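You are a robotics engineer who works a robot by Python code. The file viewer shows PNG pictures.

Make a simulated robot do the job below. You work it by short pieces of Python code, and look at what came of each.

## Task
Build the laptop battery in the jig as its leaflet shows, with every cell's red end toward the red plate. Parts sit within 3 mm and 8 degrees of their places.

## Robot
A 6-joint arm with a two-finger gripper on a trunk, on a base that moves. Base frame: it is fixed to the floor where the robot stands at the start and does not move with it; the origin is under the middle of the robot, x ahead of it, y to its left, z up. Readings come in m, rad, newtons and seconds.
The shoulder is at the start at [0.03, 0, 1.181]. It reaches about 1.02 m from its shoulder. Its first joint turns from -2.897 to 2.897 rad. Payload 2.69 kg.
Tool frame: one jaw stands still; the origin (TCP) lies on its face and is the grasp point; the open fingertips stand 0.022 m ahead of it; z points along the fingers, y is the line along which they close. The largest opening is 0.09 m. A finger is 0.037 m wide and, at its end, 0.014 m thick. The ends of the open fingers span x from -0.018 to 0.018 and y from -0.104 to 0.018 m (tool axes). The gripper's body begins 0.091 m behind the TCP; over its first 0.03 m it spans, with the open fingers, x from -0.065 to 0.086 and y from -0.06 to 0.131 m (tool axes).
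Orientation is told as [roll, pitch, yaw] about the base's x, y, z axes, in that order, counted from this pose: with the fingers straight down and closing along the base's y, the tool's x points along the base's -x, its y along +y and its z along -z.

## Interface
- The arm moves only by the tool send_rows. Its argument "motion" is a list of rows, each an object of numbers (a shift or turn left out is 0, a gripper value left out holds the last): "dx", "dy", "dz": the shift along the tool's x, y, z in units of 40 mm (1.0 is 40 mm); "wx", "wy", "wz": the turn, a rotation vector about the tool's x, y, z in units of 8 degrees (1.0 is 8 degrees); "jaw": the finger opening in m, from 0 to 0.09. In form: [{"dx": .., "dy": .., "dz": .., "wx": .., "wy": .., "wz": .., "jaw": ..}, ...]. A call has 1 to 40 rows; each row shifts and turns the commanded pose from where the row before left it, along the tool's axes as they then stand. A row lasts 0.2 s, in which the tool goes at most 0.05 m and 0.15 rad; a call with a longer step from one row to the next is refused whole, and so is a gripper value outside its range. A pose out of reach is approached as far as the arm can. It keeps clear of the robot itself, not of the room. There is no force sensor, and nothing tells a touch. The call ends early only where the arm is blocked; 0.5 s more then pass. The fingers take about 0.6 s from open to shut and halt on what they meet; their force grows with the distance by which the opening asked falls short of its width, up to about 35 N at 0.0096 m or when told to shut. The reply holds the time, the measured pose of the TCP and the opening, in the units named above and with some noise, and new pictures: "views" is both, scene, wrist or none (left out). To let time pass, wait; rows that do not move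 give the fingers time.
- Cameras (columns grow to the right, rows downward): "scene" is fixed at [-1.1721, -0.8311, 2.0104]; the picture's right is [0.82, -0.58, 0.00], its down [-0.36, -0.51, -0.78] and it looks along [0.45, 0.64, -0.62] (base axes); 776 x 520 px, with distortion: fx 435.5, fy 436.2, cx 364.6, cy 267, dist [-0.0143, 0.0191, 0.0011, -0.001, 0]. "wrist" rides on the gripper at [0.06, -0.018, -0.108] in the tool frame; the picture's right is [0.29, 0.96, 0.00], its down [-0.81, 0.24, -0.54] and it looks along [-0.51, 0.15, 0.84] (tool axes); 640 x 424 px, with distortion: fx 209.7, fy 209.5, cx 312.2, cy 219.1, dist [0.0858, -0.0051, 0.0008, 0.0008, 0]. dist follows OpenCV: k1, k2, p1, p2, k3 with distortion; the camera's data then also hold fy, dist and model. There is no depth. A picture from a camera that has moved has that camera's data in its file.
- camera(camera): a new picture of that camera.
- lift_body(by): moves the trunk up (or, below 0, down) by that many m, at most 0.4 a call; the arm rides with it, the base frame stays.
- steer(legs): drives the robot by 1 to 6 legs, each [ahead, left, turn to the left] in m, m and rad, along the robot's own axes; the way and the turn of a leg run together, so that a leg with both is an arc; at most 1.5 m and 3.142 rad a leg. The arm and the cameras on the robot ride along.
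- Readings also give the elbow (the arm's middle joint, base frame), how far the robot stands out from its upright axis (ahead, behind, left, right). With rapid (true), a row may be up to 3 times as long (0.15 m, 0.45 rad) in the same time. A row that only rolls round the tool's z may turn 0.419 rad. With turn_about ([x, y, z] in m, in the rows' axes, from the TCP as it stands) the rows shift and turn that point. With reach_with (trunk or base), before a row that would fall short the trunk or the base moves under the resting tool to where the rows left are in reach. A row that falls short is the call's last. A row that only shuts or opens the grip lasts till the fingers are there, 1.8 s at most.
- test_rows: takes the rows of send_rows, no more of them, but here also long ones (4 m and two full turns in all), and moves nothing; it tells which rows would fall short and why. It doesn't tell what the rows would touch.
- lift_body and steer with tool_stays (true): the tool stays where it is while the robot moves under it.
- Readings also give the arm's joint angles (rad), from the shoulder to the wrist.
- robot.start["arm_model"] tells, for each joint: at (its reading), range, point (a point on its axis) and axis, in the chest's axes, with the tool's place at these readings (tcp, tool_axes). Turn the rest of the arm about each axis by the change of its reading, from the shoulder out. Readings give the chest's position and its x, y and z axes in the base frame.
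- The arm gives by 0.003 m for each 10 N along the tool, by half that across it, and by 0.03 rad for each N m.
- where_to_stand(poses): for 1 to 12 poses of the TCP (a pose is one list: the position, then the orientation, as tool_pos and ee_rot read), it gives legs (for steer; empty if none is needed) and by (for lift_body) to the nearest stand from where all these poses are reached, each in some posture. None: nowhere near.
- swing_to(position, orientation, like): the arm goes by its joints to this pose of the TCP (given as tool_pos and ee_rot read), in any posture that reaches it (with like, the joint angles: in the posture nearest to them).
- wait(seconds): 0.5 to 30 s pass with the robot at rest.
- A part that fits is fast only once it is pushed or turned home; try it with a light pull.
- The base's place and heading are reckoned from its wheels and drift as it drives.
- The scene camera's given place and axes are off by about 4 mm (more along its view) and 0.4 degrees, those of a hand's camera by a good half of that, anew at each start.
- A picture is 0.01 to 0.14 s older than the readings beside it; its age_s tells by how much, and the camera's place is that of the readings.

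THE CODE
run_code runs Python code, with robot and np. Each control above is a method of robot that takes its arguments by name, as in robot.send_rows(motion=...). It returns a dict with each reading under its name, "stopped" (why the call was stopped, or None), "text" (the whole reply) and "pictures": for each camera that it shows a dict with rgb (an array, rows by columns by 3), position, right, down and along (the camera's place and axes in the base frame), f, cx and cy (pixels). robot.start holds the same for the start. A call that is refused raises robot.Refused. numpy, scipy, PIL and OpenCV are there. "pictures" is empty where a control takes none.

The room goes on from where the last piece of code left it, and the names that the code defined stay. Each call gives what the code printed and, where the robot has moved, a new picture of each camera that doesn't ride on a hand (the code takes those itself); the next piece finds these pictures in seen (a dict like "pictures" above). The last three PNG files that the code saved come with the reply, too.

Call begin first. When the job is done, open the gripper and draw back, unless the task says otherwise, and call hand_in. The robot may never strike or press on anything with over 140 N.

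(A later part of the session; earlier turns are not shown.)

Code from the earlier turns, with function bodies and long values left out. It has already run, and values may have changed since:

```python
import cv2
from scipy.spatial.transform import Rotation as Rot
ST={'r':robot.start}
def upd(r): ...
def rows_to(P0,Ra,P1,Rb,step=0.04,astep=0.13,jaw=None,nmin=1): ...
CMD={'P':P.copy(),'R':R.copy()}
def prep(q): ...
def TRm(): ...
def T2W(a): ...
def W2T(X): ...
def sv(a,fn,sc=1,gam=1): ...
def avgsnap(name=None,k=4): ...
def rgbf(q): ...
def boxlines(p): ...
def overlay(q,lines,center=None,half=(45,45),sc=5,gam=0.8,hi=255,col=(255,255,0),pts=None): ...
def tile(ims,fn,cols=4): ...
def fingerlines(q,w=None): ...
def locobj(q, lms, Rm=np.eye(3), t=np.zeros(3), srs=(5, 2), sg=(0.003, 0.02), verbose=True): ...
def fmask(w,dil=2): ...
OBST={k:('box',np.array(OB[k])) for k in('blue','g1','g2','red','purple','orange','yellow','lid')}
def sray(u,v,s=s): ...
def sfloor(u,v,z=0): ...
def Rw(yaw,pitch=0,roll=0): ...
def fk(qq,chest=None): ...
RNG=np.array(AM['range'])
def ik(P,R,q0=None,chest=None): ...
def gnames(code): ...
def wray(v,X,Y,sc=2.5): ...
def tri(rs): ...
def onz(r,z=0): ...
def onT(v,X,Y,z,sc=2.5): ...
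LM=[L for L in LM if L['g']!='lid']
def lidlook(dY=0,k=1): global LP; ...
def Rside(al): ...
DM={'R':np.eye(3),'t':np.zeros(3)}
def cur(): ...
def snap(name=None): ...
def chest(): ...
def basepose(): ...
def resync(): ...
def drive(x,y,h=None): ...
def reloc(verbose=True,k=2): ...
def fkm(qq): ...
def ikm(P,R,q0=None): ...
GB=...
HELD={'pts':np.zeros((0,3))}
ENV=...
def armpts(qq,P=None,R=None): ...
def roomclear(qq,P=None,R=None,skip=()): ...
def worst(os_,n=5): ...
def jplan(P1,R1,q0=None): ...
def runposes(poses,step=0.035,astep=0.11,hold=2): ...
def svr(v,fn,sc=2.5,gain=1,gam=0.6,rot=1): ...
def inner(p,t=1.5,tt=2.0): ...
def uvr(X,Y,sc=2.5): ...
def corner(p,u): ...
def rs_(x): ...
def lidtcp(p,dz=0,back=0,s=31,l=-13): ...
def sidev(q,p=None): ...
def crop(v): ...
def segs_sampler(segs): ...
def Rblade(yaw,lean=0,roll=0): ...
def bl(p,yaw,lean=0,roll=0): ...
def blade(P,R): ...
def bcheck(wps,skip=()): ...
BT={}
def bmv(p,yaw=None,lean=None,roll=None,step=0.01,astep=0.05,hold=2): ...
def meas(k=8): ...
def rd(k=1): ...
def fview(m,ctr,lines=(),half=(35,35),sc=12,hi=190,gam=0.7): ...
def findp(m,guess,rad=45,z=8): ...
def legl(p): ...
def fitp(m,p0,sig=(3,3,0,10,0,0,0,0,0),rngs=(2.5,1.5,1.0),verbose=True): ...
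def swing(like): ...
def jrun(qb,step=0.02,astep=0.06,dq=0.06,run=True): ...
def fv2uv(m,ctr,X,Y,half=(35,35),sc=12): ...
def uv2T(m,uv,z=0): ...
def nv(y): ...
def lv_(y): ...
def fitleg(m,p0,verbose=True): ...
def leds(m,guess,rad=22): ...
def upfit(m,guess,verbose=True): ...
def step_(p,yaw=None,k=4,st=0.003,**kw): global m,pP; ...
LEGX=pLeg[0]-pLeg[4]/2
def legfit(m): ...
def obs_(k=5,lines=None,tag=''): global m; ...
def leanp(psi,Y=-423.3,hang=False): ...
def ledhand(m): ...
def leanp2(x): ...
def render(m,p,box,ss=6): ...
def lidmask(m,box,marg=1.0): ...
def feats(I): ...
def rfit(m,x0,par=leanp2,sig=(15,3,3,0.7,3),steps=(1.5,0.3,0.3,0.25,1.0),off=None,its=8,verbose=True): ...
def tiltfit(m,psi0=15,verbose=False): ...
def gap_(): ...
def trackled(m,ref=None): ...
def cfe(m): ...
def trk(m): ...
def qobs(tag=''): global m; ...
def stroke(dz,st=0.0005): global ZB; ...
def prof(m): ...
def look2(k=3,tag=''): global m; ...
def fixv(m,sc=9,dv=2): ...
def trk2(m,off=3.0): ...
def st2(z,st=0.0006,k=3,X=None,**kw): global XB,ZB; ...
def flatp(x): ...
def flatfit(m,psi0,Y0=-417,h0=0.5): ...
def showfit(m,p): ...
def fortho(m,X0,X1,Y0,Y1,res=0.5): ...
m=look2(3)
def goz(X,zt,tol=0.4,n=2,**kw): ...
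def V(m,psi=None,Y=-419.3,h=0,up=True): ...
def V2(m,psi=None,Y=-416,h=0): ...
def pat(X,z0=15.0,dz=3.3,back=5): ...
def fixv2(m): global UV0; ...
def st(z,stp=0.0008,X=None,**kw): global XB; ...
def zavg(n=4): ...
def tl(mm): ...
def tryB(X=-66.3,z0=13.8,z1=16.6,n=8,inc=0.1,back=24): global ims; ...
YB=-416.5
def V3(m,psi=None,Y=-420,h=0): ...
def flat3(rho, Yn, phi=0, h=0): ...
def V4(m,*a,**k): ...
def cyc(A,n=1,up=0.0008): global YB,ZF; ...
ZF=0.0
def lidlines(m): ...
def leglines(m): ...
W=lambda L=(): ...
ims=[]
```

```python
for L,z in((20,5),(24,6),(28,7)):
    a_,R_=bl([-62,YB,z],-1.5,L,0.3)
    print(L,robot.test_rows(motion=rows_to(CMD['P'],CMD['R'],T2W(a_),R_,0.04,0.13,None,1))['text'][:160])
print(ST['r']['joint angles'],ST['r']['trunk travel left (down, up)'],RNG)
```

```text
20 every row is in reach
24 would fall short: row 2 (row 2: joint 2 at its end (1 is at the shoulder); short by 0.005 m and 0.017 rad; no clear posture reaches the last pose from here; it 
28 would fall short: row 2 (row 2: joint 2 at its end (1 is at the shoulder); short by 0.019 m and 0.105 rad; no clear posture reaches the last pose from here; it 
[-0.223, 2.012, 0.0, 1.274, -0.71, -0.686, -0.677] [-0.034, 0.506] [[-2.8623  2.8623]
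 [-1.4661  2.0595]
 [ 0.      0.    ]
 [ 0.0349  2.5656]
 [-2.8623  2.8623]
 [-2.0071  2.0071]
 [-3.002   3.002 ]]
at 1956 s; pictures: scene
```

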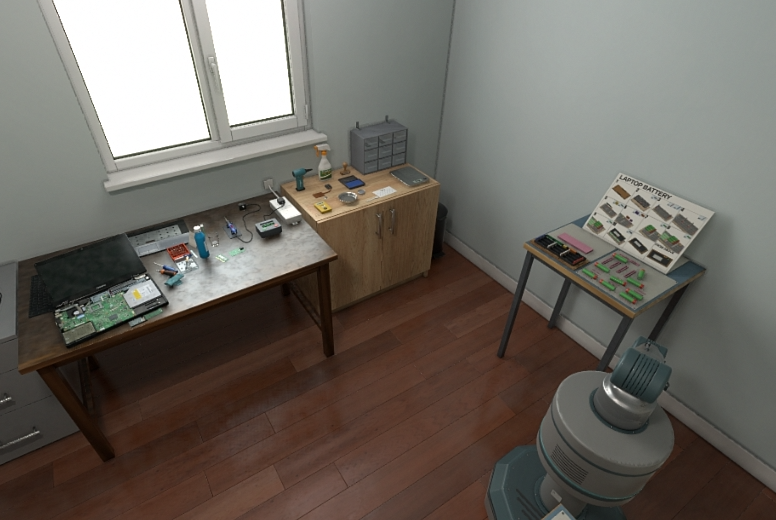

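```python
ims=[]
bmv([-61.5,YB,5.5],lean=19.5,step=0.002,astep=0.02);look2(3);ims.append(fixv(m))
bmv([-66,YB,10],lean=21,step=0.0012,astep=0.02);look2(3);ims.append(fixv(m))
bmv([-68,YB,35],lean=26,step=0.003,astep=0.02);look2(3);ims.append(fixv(m))
tile(ims,'a.png',3)
print(ST['r']['joint angles'])
```

```text
cmd [ -61.5 -416.4    5.5] z 5.2 gap 6.7 Y -417.2 e [-1.44 19.42  0.13]
 cmd [ -66.  -416.4   10. ] z 11.1 gap 10.8 Y -418.9 e [-1.18 20.84  0.58]
 cmd [ -68.  -416.4   35. ] z 33.4 gap 12.9 Y -418.4 e [-1.31 25.8   0.32]
[-0.3, 2.032, 0.0, 1.435, -0.414, -0.969, -0.983]
at 1963 s; pictures: scene, a.png
```

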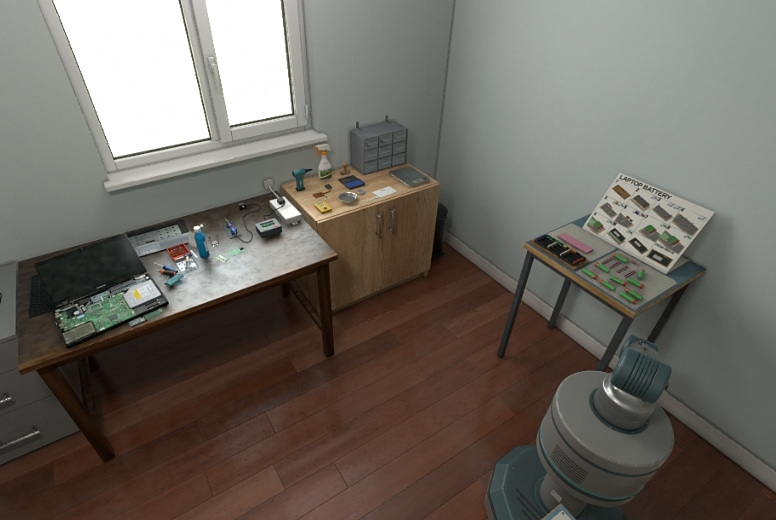

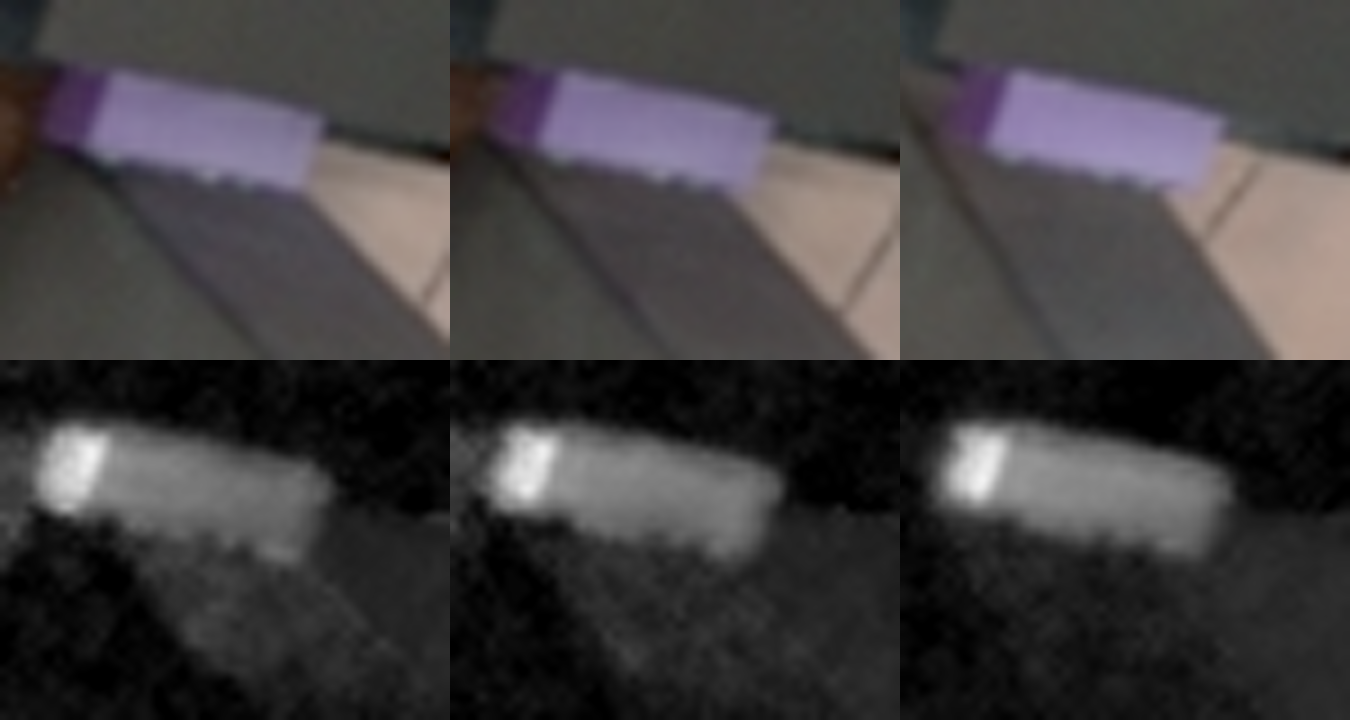

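```python
print(ENV);print(DM);print(HELD.keys());print(basepose())
```

```text
{'top': array([ 174., -172.,  822.,    0.,  505.,  566.,   75.]), 'tray': array([-12., -40., 850.,   0.,  90., 222.,  28.]), 'leg': array([ -45.2593, -418.6498,  770.    ,    0.    ,   29.5   ,   29.5   ,  770.    ]), 'legL': array([-37.5,  70. , 770. ,   0. ,  25. ,  25. , 770. ]), 'leaf': array([ 340., -205., 1130.,    0.,  185.,  480.,  310.]), 'cells': array([  60., -310.,  842.,    0.,  250.,  260.,   20.]), 'table2': array([-1500., -1000.,   830.,     0.,  1180.,   470.,   830.])}
{'R': array([[ 1.    , -0.0092,  0.    ],
       [ 0.0092,  1.    ,  0.    ],
       [ 0.    ,  0.    ,  1.    ]]), 't': array([0.0043, 0.01  , 0.    ])}
dict_keys(['pts'])
[-0.0809 -0.6194 -0.0348]
at 1963 s; pictures: none, as the robot has not moved
```

```python
print(ST['r']['stands out'],ST['r']['chest position'],W2T(np.array(ST['r']['chest position'])))
def tr(wps):
    rows=[];Pa,Ra=CMD['P'],CMD['R']
    for w in wps:
        a_,R_=bl(*w);rows+=rows_to(Pa,Ra,T2W(a_),R_,0.045,0.14);Pa,Ra=T2W(a_),R_
    print(len(rows),robot.test_rows(motion=rows[:40])['text'][:300]);bcheck(wps)
tr([([-70,-416,120],-1.5,35,0.3),([-75,-416,300],-1.5,45,0.3)])
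tr([([-70,-416,120],-1.5,35,0.3),([-75,-416,300],-1.5,45,0.3),([-130,-416,450],-1.5,50,0.3)])
```

```text
[0.443, 0.27, 0.27, 0.27] [-0.0879, -0.6264, 0.9662] [-547.9855 -661.6005  966.2   ]
6 would fall short: row 5, 6 (row 5: the arm would meet the robot's body; short by 0.026 m and 0.035 rad; the last pose is in reach with the trunk moved by 0.1 m; with reach_with the robot looks for a place from which the rows are in reach)
ik err 0.0000 qmin [-0.53  1.72  0.    1.57 -0.32 -1.67 -1.17] qmax [-0.34  1.98  0.    2.18 -0.07 -1.12 -1.06] [('held-leg', 10), ('arm-top', 23), ('hand-leg', 27), ('arm-cells', 37), ('arm-leg', 59), ('held-floor', 71)]
10 would fall short: row 5, 6, 7, 8, 9, 10 (row 5: the arm would meet the robot's body; short by 0.026 m and 0.035 rad; no clear posture reaches the last pose from here; it does with the base -0.071 m ahead and -0.071 to the left; it does with the tool turned by [-0.332, 0.035, -0.401] rad about the ba
ik err 0.0022 qmin [-0.91  1.58  0.    1.57 -0.32 -1.96 -1.17] qmax [-0.34  1.98  0.    2.57  0.3  -1.12 -0.87] [('held-leg', 10), ('arm-top', 23), ('hand-leg', 27), ('arm-cells', 37), ('arm-leg', 59), ('held-floor', 71)]
at 1963 s; pictures: scene
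```

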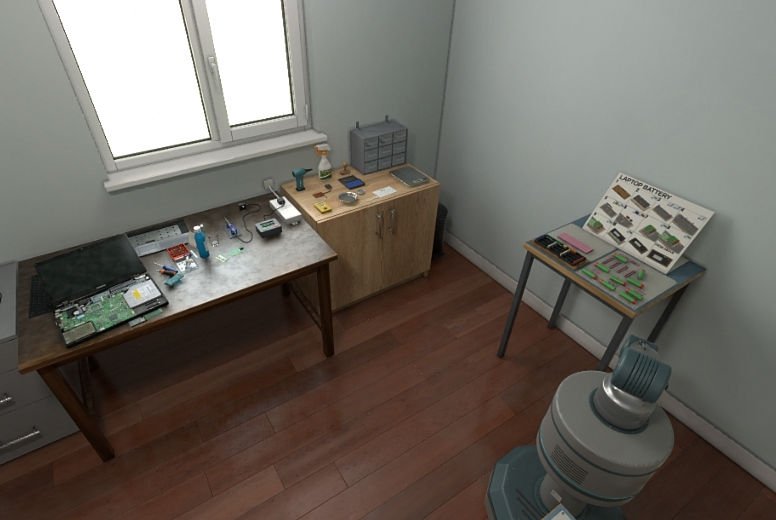

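```python
wps=[([-75,-420,90],-1.5,33,0.3),([-60,-560,130],-12,42,0.3),([20,-650,200],-25,52,0.3),([80,-680,450],-30,60,0.3)]
tr(wps)
```

```text
14 would fall short: row 5 (row 5: joint 2 at its end (1 is at the shoulder); short by 0.007 m and 0.017 rad; another posture of the arm reaches the last pose; with reach_with the robot looks for a place from which the rows are in reach)
ik err 0.0015 qmin [-0.36  1.5   0.    1.53 -0.38 -1.78 -1.35] qmax [ 0.06  2.06  0.    2.29 -0.   -1.08 -1.05] [('held-leg', 11), ('hand-leg', 26), ('arm-top', 50), ('held-floor', 56), ('arm-leg', 78), ('arm-cells', 81)]
at 1963 s; pictures: scene
```

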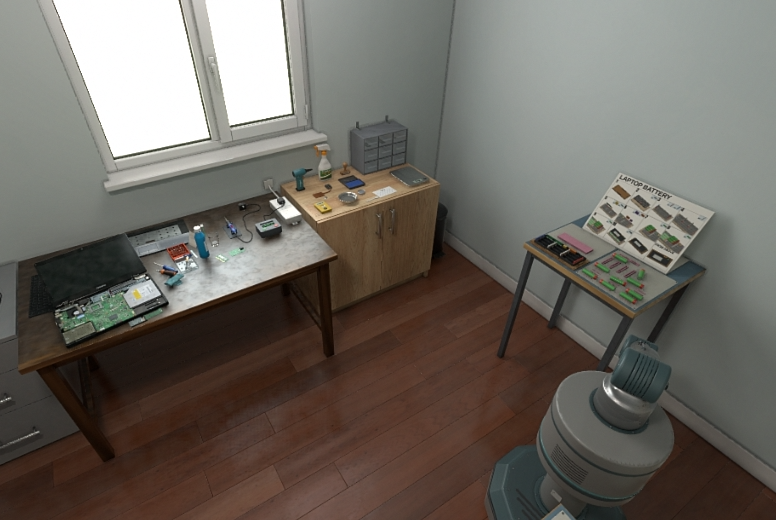

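```python
wps=[([-78,-420,100],-1.5,33,0.3),([-72,-530,150],-10,40,0.3),([20,-650,220],-25,52,0.3),([80,-680,450],-30,60,0.3)]
tr(wps)
ims=[]
for w in wps[:3]:
    bmv(*w,step=0.008,astep=0.025);m=rd(1);ims.append(fixv(m));print(m['bb'].round(1),m['ee'].round(1))
tile(ims,'a.png',3)
```

```text
13 every row is in reach
ik err 0.0000 qmin [-0.36  1.5   0.    1.55 -0.34 -1.78 -1.32] qmax [ 0.05  2.    0.    2.29 -0.   -1.09 -1.05] [('held-leg', 13), ('hand-leg', 27), ('arm-top', 46), ('held-floor', 61), ('arm-leg', 73), ('arm-cells', 74)]
[ -82.8 -422.2  101.5] [-1.4 33.   0.2]
[ -76.5 -532.5  150.3] [-10.   40.    0.2]
[  17.6 -652.7  218.7] [-25.   51.9   0.2]
at 1972 s; pictures: scene, a.png
```

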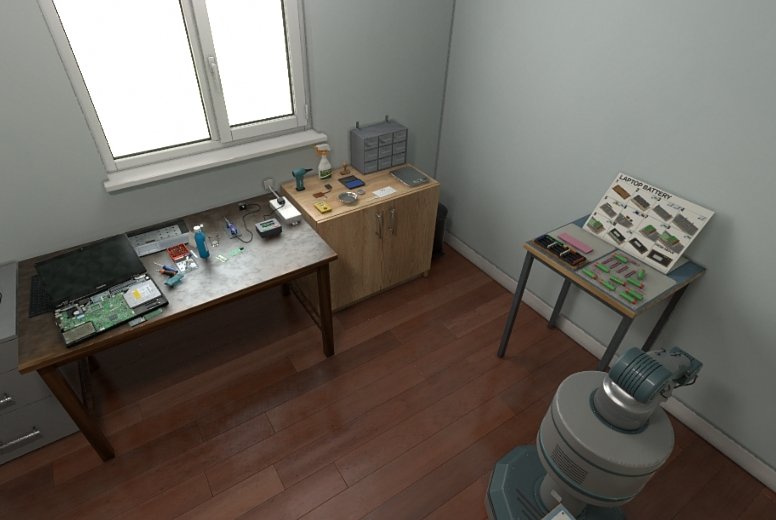

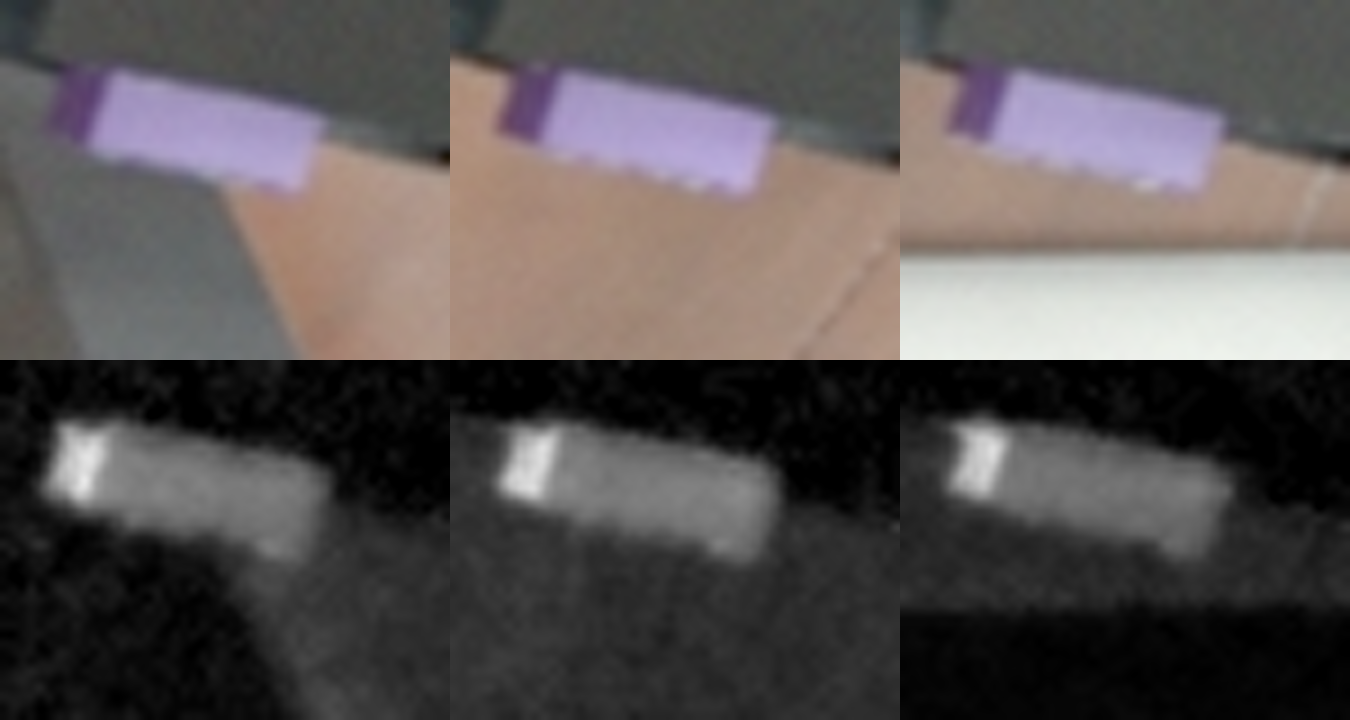

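```python
ims=[]
bmv(*wps[3],step=0.01,astep=0.025);m=rd(1);ims.append(fixv(m));print(m['bb'].round(1),m['ee'].round(1),ST['r']['joint angles'])
r=upd(robot.lift_body(by=0.35));resync();m=rd(1);ims.append(fixv(m));print(m['bb'].round(1),m['ee'].round(1),r['stopped'],r['chest position'],r['trunk travel left (down, up)'])
tile(ims,'a.png',2)
tr([([80,-680,980],-30,65,0.3)])
```

```text
[  78.1 -682.3  449.9] [-30.3  59.9  -0.3] [-0.019, 1.501, 0.0, 2.302, -0.012, -1.796, -1.29]
[  78.5 -682.4  799. ] [-30.3  59.9  -0.3] None [-0.0865, -0.6269, 1.3173] [-0.384, 0.156]
4 would fall short: row 3, 4 (row 3: joint 3 at its end (1 is at the shoulder); short by 0.004 m and 0.0 rad; the last pose is in reach with the trunk moved by 0.05 m; with reach_with the robot looks for a place from which the rows are in reach)
ik err 0.0245 qmin [-0.08  1.18  0.    2.42  0.   -1.87 -1.3 ] qmax [-0.03  1.39  0.    2.57  0.08 -1.83 -1.29] [('held-cells', 168), ('hand-top', 170), ('held-top', 170), ('hand-cells', 183), ('hand-leg', 212), ('arm-top', 220)]
at 1981 s; pictures: scene, a.png
```

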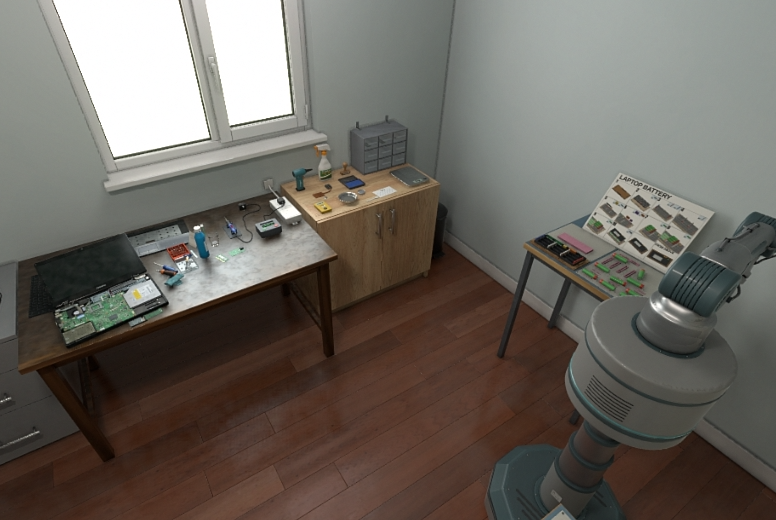

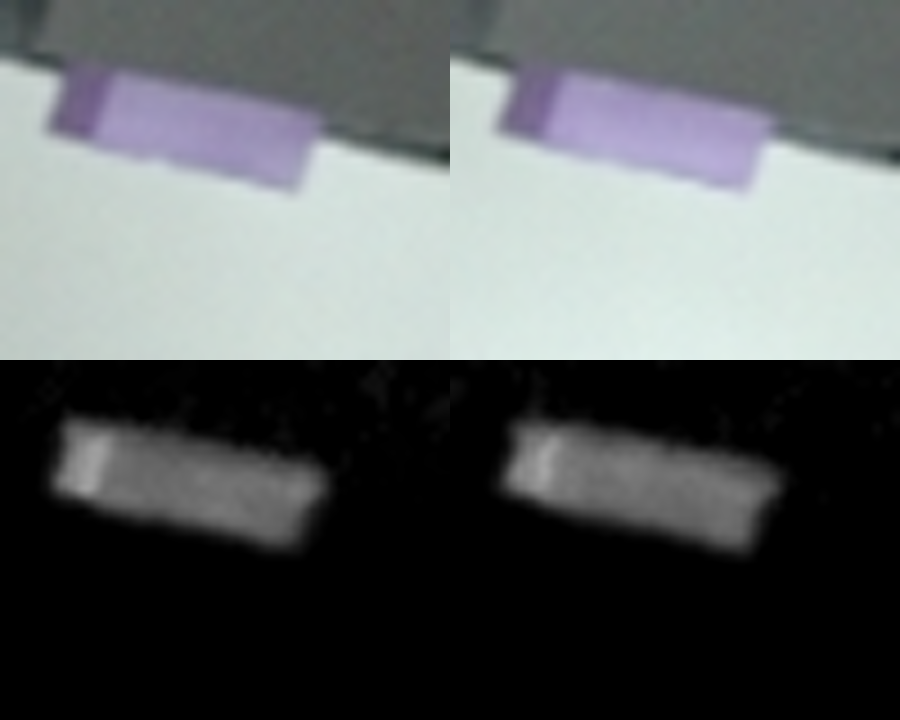

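```python
c0=chest();print(c0)
a_,R_=bl([215,-58,834],-90,90,0);print(a_,TRm().T@R_)
print(TRm(),T2W([0,0,823]))
```

```text
(array([-0.0765, -0.6177,  1.3173]), array([[ 0.9993,  0.0373,  0.003 ],
       [-0.0373,  0.9993, -0.0001],
       [-0.003 ,  0.    ,  1.    ]]))
[177.8466 128.2517 822.1254] [[-0.8675  0.0138  0.4973]
 [-0.4974 -0.0042 -0.8675]
 [-0.0098 -0.9999  0.0105]]
[[ 0.9981  0.0619  0.    ]
 [-0.0619  0.9981 -0.    ]
 [-0.      0.      1.    ]] [0.5   0.    0.823]
at 1981 s; pictures: none, as the robot has not moved
```

```python
def chestat(x,y,h,z): return np.array([x,y,z]),Rot.from_euler('z',h).as_matrix()
a_,R_=bl([215,-58,834],-90,90,0)
a2,R2=lidtcp(np.r_[198,52,834.5,90,219.7,87.7,11.5,0,0]),Rside(30)
for (x,y) in((0,0),(0,0.15),(0.05,0.25),(0.1,0.35),(0.15,0.45),(0.245,0.45)):
  for z in (1.1,1.3):
    ch=chestat(x,y,0,z)
    q1,e1=ik(T2W(a_),R_,[0.2,0.9,0,1.7,1.2,-1.5,-1.5],ch)
    q2,e2=ik(T2W(a2),R2,[0.14,0.99,0,1.65,1.96,-1.78,1.12],ch)
    print(x,y,z,q1.round(2),round(e1,3),'|',q2.round(2),round(e2,3))
```

```text
0 0 1.1 [-0.54  1.44  0.    1.13  1.63 -1.62 -2.13] 0.0 | [-0.43  1.66  0.    0.35  2.09 -2.01  0.68] 0.106
0 0 1.3 [-0.54  2.06  0.    0.32  1.62 -1.58 -2.32] 0.013 | [-0.43  1.92  0.    0.2   2.21 -1.82  0.83] 0.15
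0 0.15 1.1 [-0.31  1.35  0.    1.42  1.43 -1.53 -1.94] 0.0 | [-0.24  1.72  0.    0.3   1.96 -2.01  0.59] 0.07
0 0.15 1.3 [-0.31  1.9   0.    0.76  1.44 -1.51 -2.04] 0.0 | [-0.25  1.96  0.    0.2   2.07 -1.78  0.76] 0.12
0.05 0.25 1.1 [-0.16  1.28  0.    1.68  1.27 -1.52 -1.74] 0.0 | [-0.1   1.68  0.    0.44  1.95 -2.01  0.66] 0.03
0.05 0.25 1.3 [-0.16  1.78  0.    1.14  1.27 -1.52 -1.77] 0.0 | [-0.12  2.    0.    0.2   2.   -1.82  0.75] 0.081
0.1 0.35 1.1 [ 0.05  1.25  0.    1.85  1.07 -1.56 -1.6 ] 0.0 | [ 0.05  1.64  0.    0.58  1.92 -1.99  0.73] 0.0
0.1 0.35 1.3 [ 0.05  1.75  0.    1.34  1.07 -1.55 -1.61] 0.0 | [ 0.03  2.04  0.    0.2   1.92 -1.81  0.75] 0.051
0.15 0.45 1.1 [ 0.29  1.24  0.    1.95  0.82 -1.61 -1.53] 0.0 | [ 0.2   1.5   0.    0.91  1.87 -1.82  0.88] 0.0
0.15 0.45 1.3 [ 0.29  1.74  0.    1.44  0.82 -1.61 -1.53] 0.0 | [ 0.19  2.06  0.    0.22  1.83 -1.76  0.75] 0.029
0.245 0.45 1.1 [ 0.38  1.25  0.    2.17  0.76 -1.79 -1.36] 0.0 | [ 0.23  1.33  0.    1.39  1.9  -1.71  1.17] 0.0
0.245 0.45 1.3 [ 0.38  1.75  0.    1.67  0.76 -1.78 -1.37] 0.0 | [ 0.23  1.87  0.    0.76  1.88 -1.74  1.09] 0.0
at 1981 s; pictures: none, as the robot has not moved
```

```python
wps=[([170,-700,900],-30,62,0),([200,-700,1000],-40,66,0),([170,-700,1000],-90,70,0)]
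tr(wps)
```

```text
13 every row is in reach
ik err 0.0000 qmin [-0.53  0.95  0.    1.41 -0.07 -1.67 -1.93] qmax [ 0.05  1.34  0.    2.35  1.73 -1.19 -1.29] [('hand-cells', 55), ('held-leaf', 73), ('hand-top', 75), ('hand-leaf', 101), ('arm-leaf', 119), ('hand-leg', 136)]
at 1981 s; pictures: scene
```

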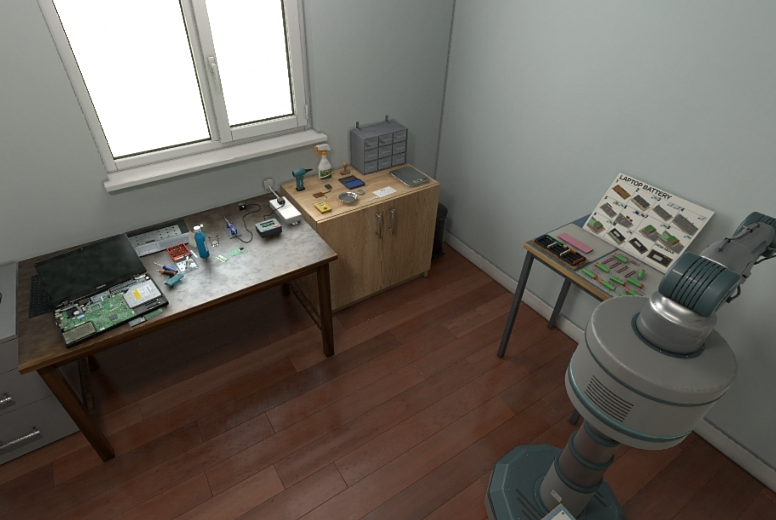

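```python
wps=[([170,-700,900],-30,62,0),([215,-700,1040],-40,64,0),([150,-700,1040],-90,66,0)]
tr(wps);ims=[]
for w in wps:
    bmv(*w,step=0.012,astep=0.03);m=rd(1);ims.append(fixv(m));print(m['bb'].round(1),m['ee'].round(1),ST['r']['joint angles'])
tile(ims,'a.png',3);sv(rgbf(m),'b.png',sc=2,gam=0.8)
```

```text
14 every row is in reach
ik err 0.0000 qmin [-0.53  0.79  0.    1.57 -0.07 -1.67 -1.9 ] qmax [ 0.05  1.34  0.    2.37  1.75 -1.12 -1.29] [('held-leaf', 92), ('hand-cells', 117), ('hand-leaf', 121), ('hand-top', 134), ('arm-leaf', 140), ('held-cells', 171)]
[ 167.8 -699.8  900. ] [-29.5  61.7   0.7] [0.04, 1.166, 0.0, 2.335, -0.058, -1.517, -1.328]
[ 216.1 -698.7 1039.4] [-39.4  63.8   0.4] [-0.157, 0.784, 0.0, 2.358, 0.312, -1.19, -1.325]
[ 149.4 -701.  1040.8] [-89.1  65.9   0.5] [-0.538, 1.025, 0.0, 1.59, 1.751, -1.267, -1.897]
at 1995 s; pictures: scene, a.png, b.png
```

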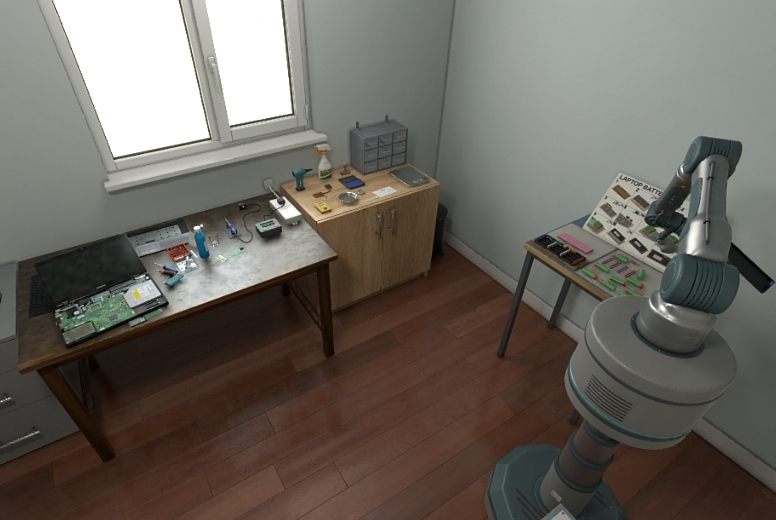

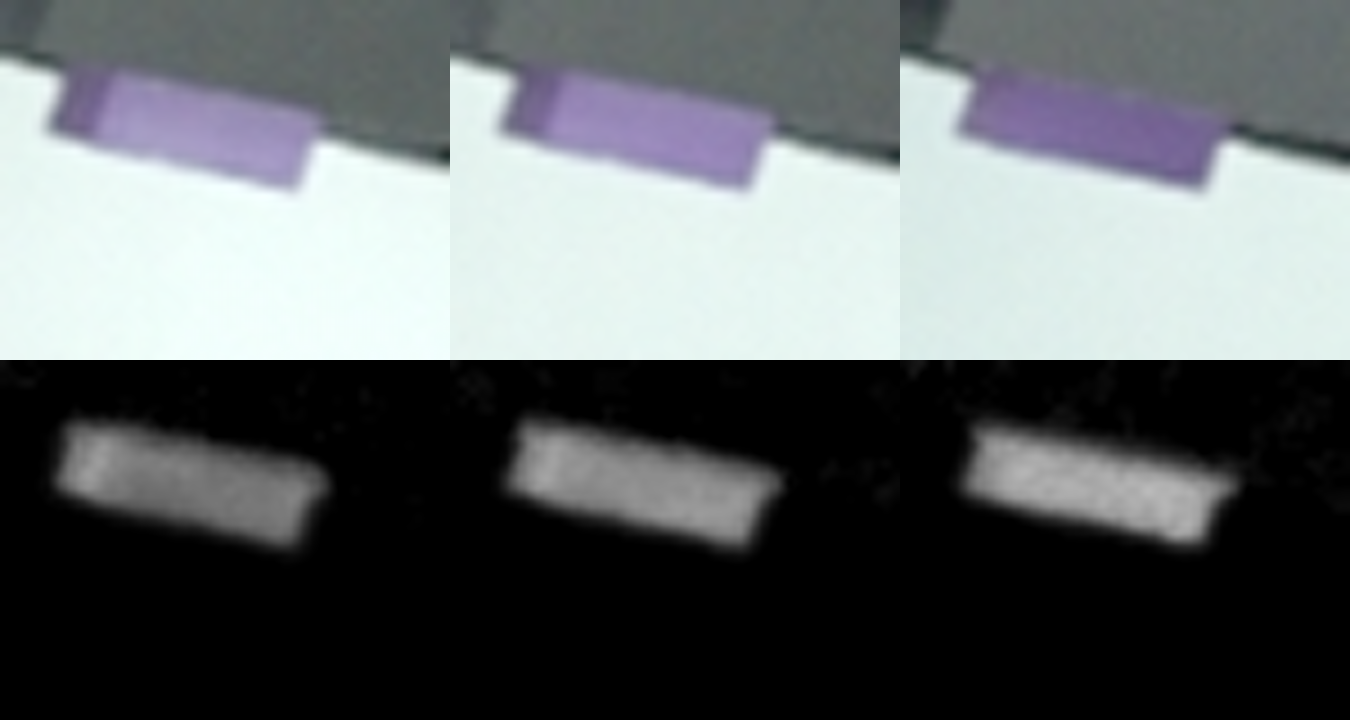

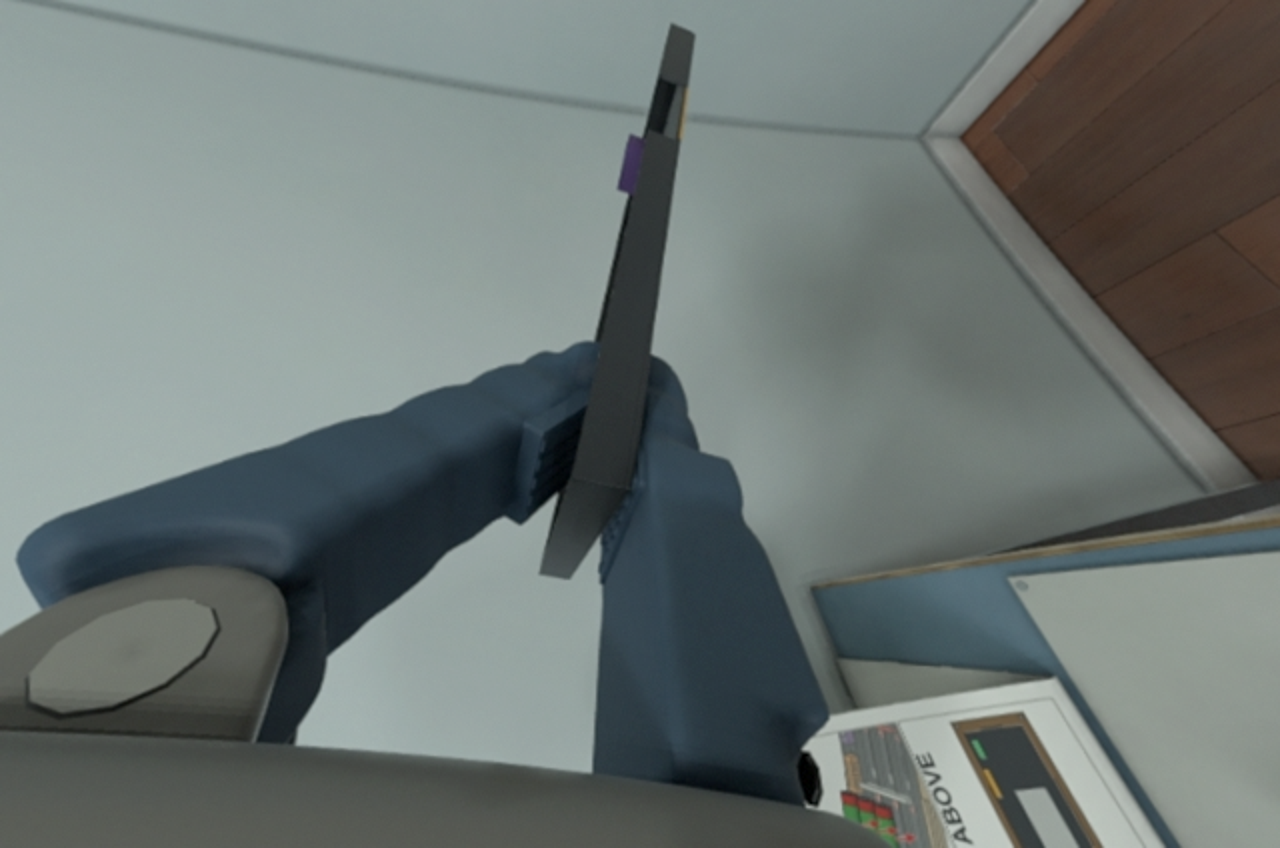

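```python
ims=[]
drive(-0.045,-0.30);m=rd(1);ims.append(fixv(m));print(m['bb'].round(1),m['ee'].round(1))
drive(-0.01,0.03);m=rd(4);ims.append(fixv(m));print(m['bb'].round(1),m['ee'].round(1))
tile(ims,'a.png',2);sv(rgbf(m),'b.png',sc=2,gam=0.8)
```

```text
base [-0.047 -0.307 -0.043] None
[ 163.6 -390.1 1041.1] [-89.2  65.8   0.4]
base [-0.013  0.023 -0.042] None
[ 176.8  -60.1 1041.6] [-89.6  66.    0.5]
at 2000 s; pictures: scene, a.png, b.png
```

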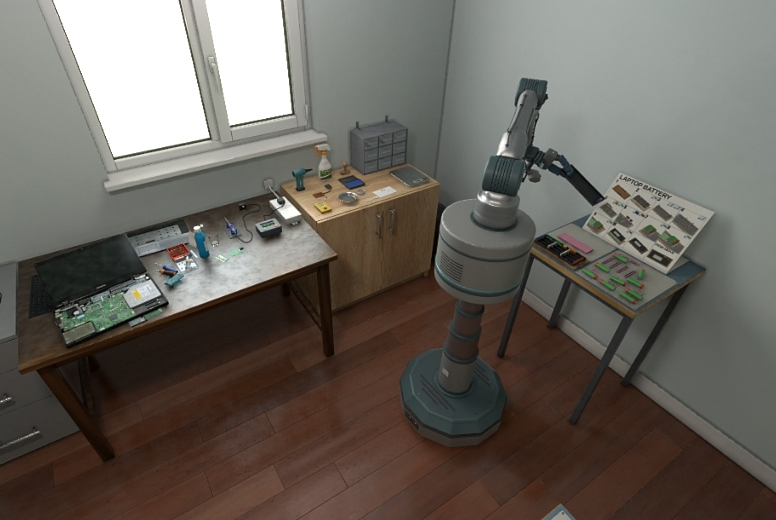

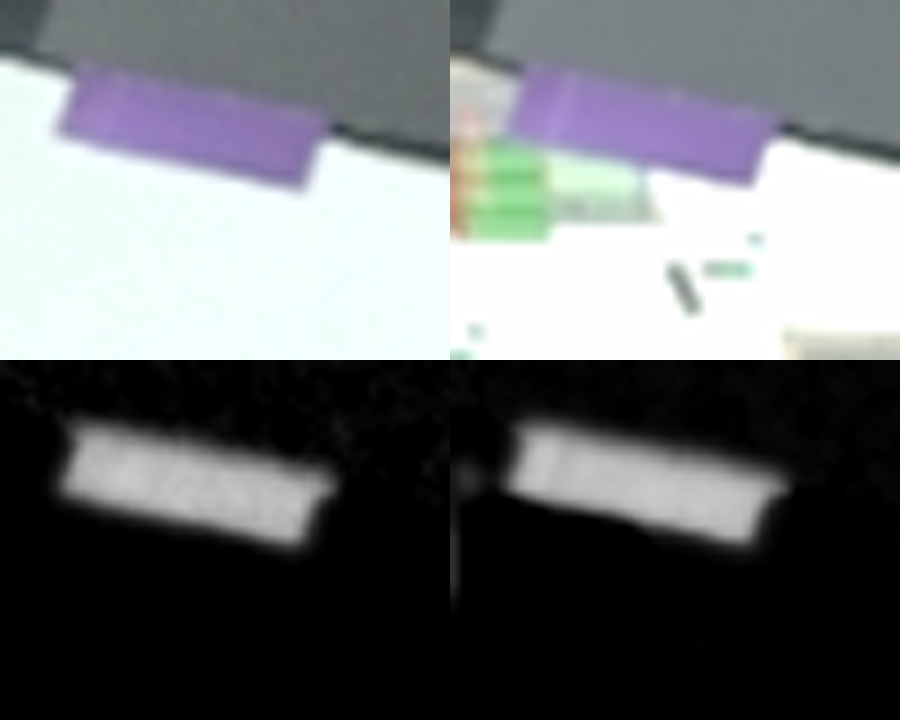

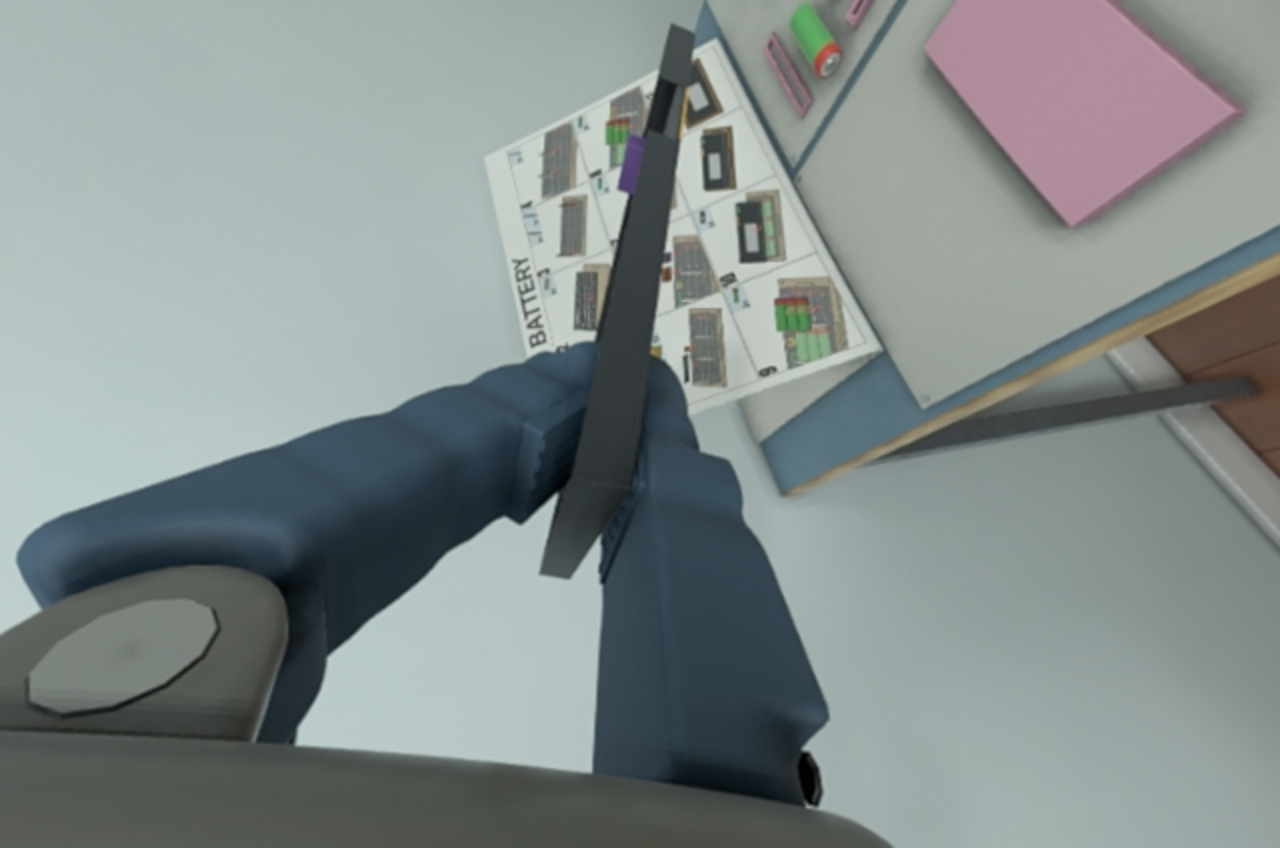

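```python
print(OBST.keys() if isinstance(OBST,dict) else OBST)
q=avgsnap(None,3);q['jaw']=ST['r']['width'];q['emask']=fmask(2,1);q['mask']=cv2.dilate(q['emask'],np.ones((9,9),np.uint8));prep(q)
for srs in((16,5,2),(24,8,2)):
    Rm,t,nin=locobj(q,LM,srs=srs,sg=(.02,.03))
    Xc=T2W([150,0,830]);print(nin,(TRm().T@(Rm@Xc+t-Xc)*1e3).round(1),np.degrees(Rot.from_matrix(Rm).as_rotvec()).round(2))
ris=boxlines(np.r_[102.05,-39.35,832.5,0,51.7,159.9,9.5,0,0])
L=ris+[np.array([[247,-400,823],[247,28,823]]),np.array([[-50,95,822],[400,95,822]])]
sv(overlay(m,L,center=uv2T(m,np.array([470,150]),823),half=(170,150),sc=3),'a.png')
```

```text
dict_keys(['blue', 'g1', 'g2', 'red', 'lid', 'A', 'B', 'C', 'D', 'E', 'F', 'G', 'H', 'I', 'mat', 'jig', 'front', 'back', 'left', 'right', 'part', 'rib1', 'rib2', 'fN', 'fF', 'fL', 'fR', 'lip1', 'lip2', 'lip3', 'lip4', 'pcbhold', 'riser', 'pcb', 'rail0', 'rail1', 'rail2', 'rail3', 'rail4', 'rail5', 'rail6', 'rail7', 'rail8', 'rail9', 'rail10', 'rail11', 'yellow', 'orange'])
44 [ 8.4 -6.9  3. ] [-0.23 -0.12 -1.53]
44 [ 8.4 -6.9  3. ] [-0.23 -0.11 -1.53]
at 2000 s; pictures: a.png
```

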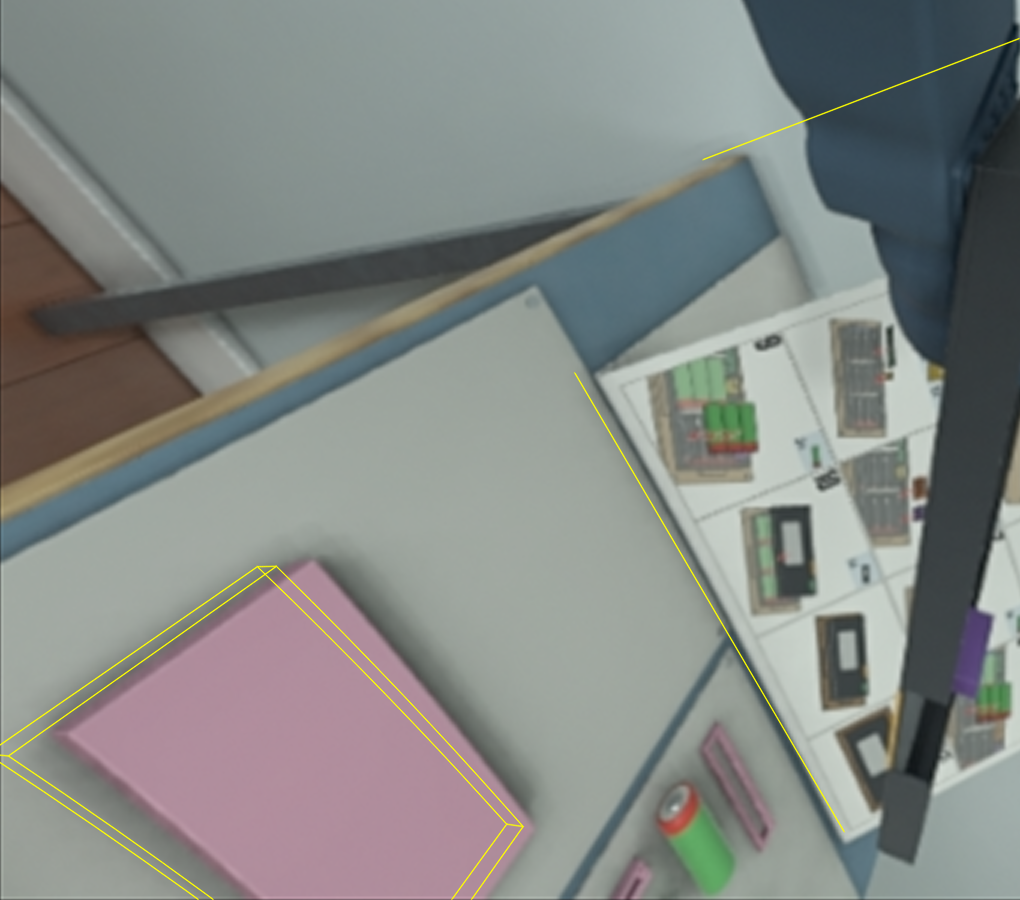

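```python
reloc();m=rd(3);print(m['bb'].round(1),m['ee'].round(1),basepose())
ENV['top']=np.array([180.,-180,822,0,502,550,75]);ENV['leg'][:2]=[-38,-433]
L=ris+[np.array([[247,-400,823],[247,28,823]]),np.linspace([120,95,822],[430,95,822],10)]
sv(overlay(m,L,center=uv2T(m,np.array([470,150]),823),half=(170,150),sc=3),'a.png')
print(ST['r']['chest position'],ST['r']['joint angles'])
print(GB.min(0),GB.max(0),HELD['pts'].min(0),HELD['pts'].max(0))
```

```text
reloc inl 44 shift mm [ 6.8 -4.6  3. ] rot [-0.23 -0.11 -1.53]
[ 169.8  -52.7 1041.6] [-88.1  66.    0.5] [-0.0215  0.0121 -0.0151]
[-0.0131, 0.0162, 1.3173] [-0.538, 1.023, 0.0, 1.59, 1.751, -1.267, -1.899]
[ -65. -104. -240.] [ 86. 190.  22.] [-65.5293 -12.4539 -44.9615] [120.3424   1.1865 189.7763]
at 2000 s; pictures: a.png
```

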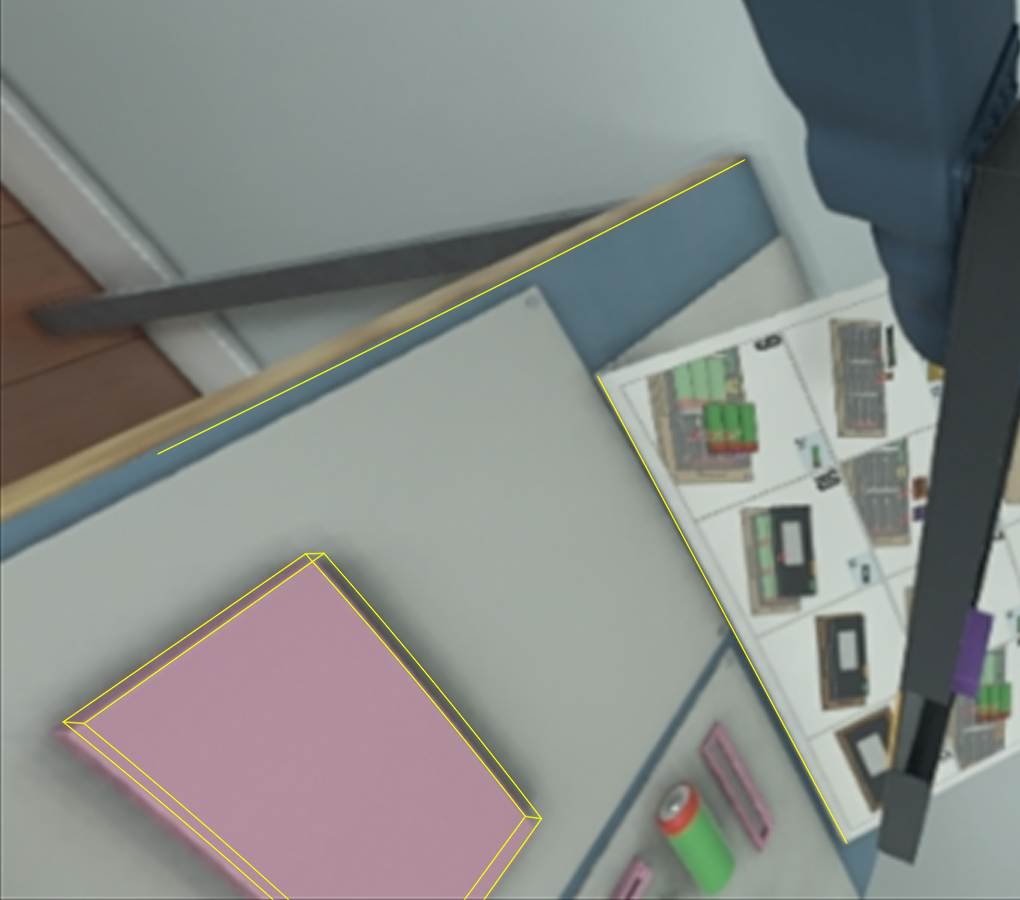

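```python
ims=[]
BT.update(yaw=-88.1,lean=66,roll=0.5)
tr([([212,-53,1041],-90,80,0)])
bmv([212,-53,1041],-90,80,0,step=0.008,astep=0.025)
r=upd(robot.lift_body(by=-0.15));resync();m=rd(1);ims.append(fixv(m));print(m['bb'].round(1),m['ee'].round(1),r['stopped'])
tr([([212,-53,880],-90,86,0),([212,-53,856],-90,88.5,0)])
```

```text
2 every row is in reach
ik err 0.0000 qmin [-0.53  1.17  0.    1.22  1.69 -1.48 -2.08] qmax [-0.53  1.32  0.    1.41  1.73 -1.38 -1.98] [('held-leaf', 16), ('hand-leaf', 98), ('hand-top', 138), ('hand-tray', 142), ('arm-leaf', 199), ('held-tray', 201)]
[212.2 -54.  892.9] [-90.6  80.   -0.5] None
2 every row is in reach
ik err 0.0000 qmin [-0.53  1.37  0.    1.    1.63 -1.59 -2.14] qmax [-0.53  1.54  0.    1.17  1.67 -1.52 -2.1 ] [('hand-top', 16), ('held-leaf', 16), ('held-top', 22), ('hand-leaf', 99), ('arm-top', 101), ('hand-tray', 101)]
at 2005 s; pictures: scene
```

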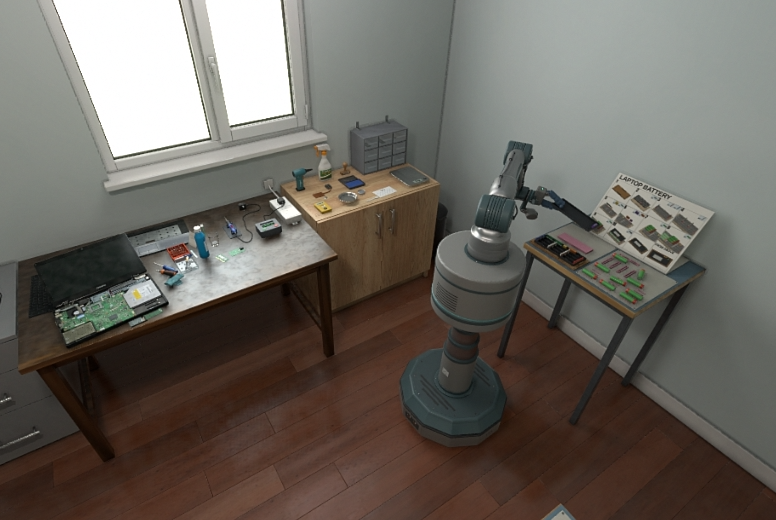

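```python
bmv([212,-52,880],-90,86,0,step=0.006,astep=0.02)
bmv([212,-52,856],-90,88.5,0,step=0.005,astep=0.02)
m=rd(3);P_,R_=cur();print(m['bb'].round(1),W2T(P_).round(1));print((TRm().T@R_).round(3))
fl=fingerlines(m) if False else []
L=ris+[np.array([[247,-400,823],[247,28,823]]),np.linspace([120,95,822],[430,95,822],10)]
sv(np.rot90(overlay(m,L,center=uv2T(m,np.array([330,190]),823) if False else W2T(P_)+[0,-10,0],half=(130,200),sc=3,gam=0.7),-1),'a.png')
```

```text
[211.6 -50.1 854.9] [174.6 136.7 847.8]
[[-0.868  0.013  0.496]
 [-0.496  0.024 -0.868]
 [-0.023 -1.    -0.015]]
at 2009 s; pictures: scene, a.png
```

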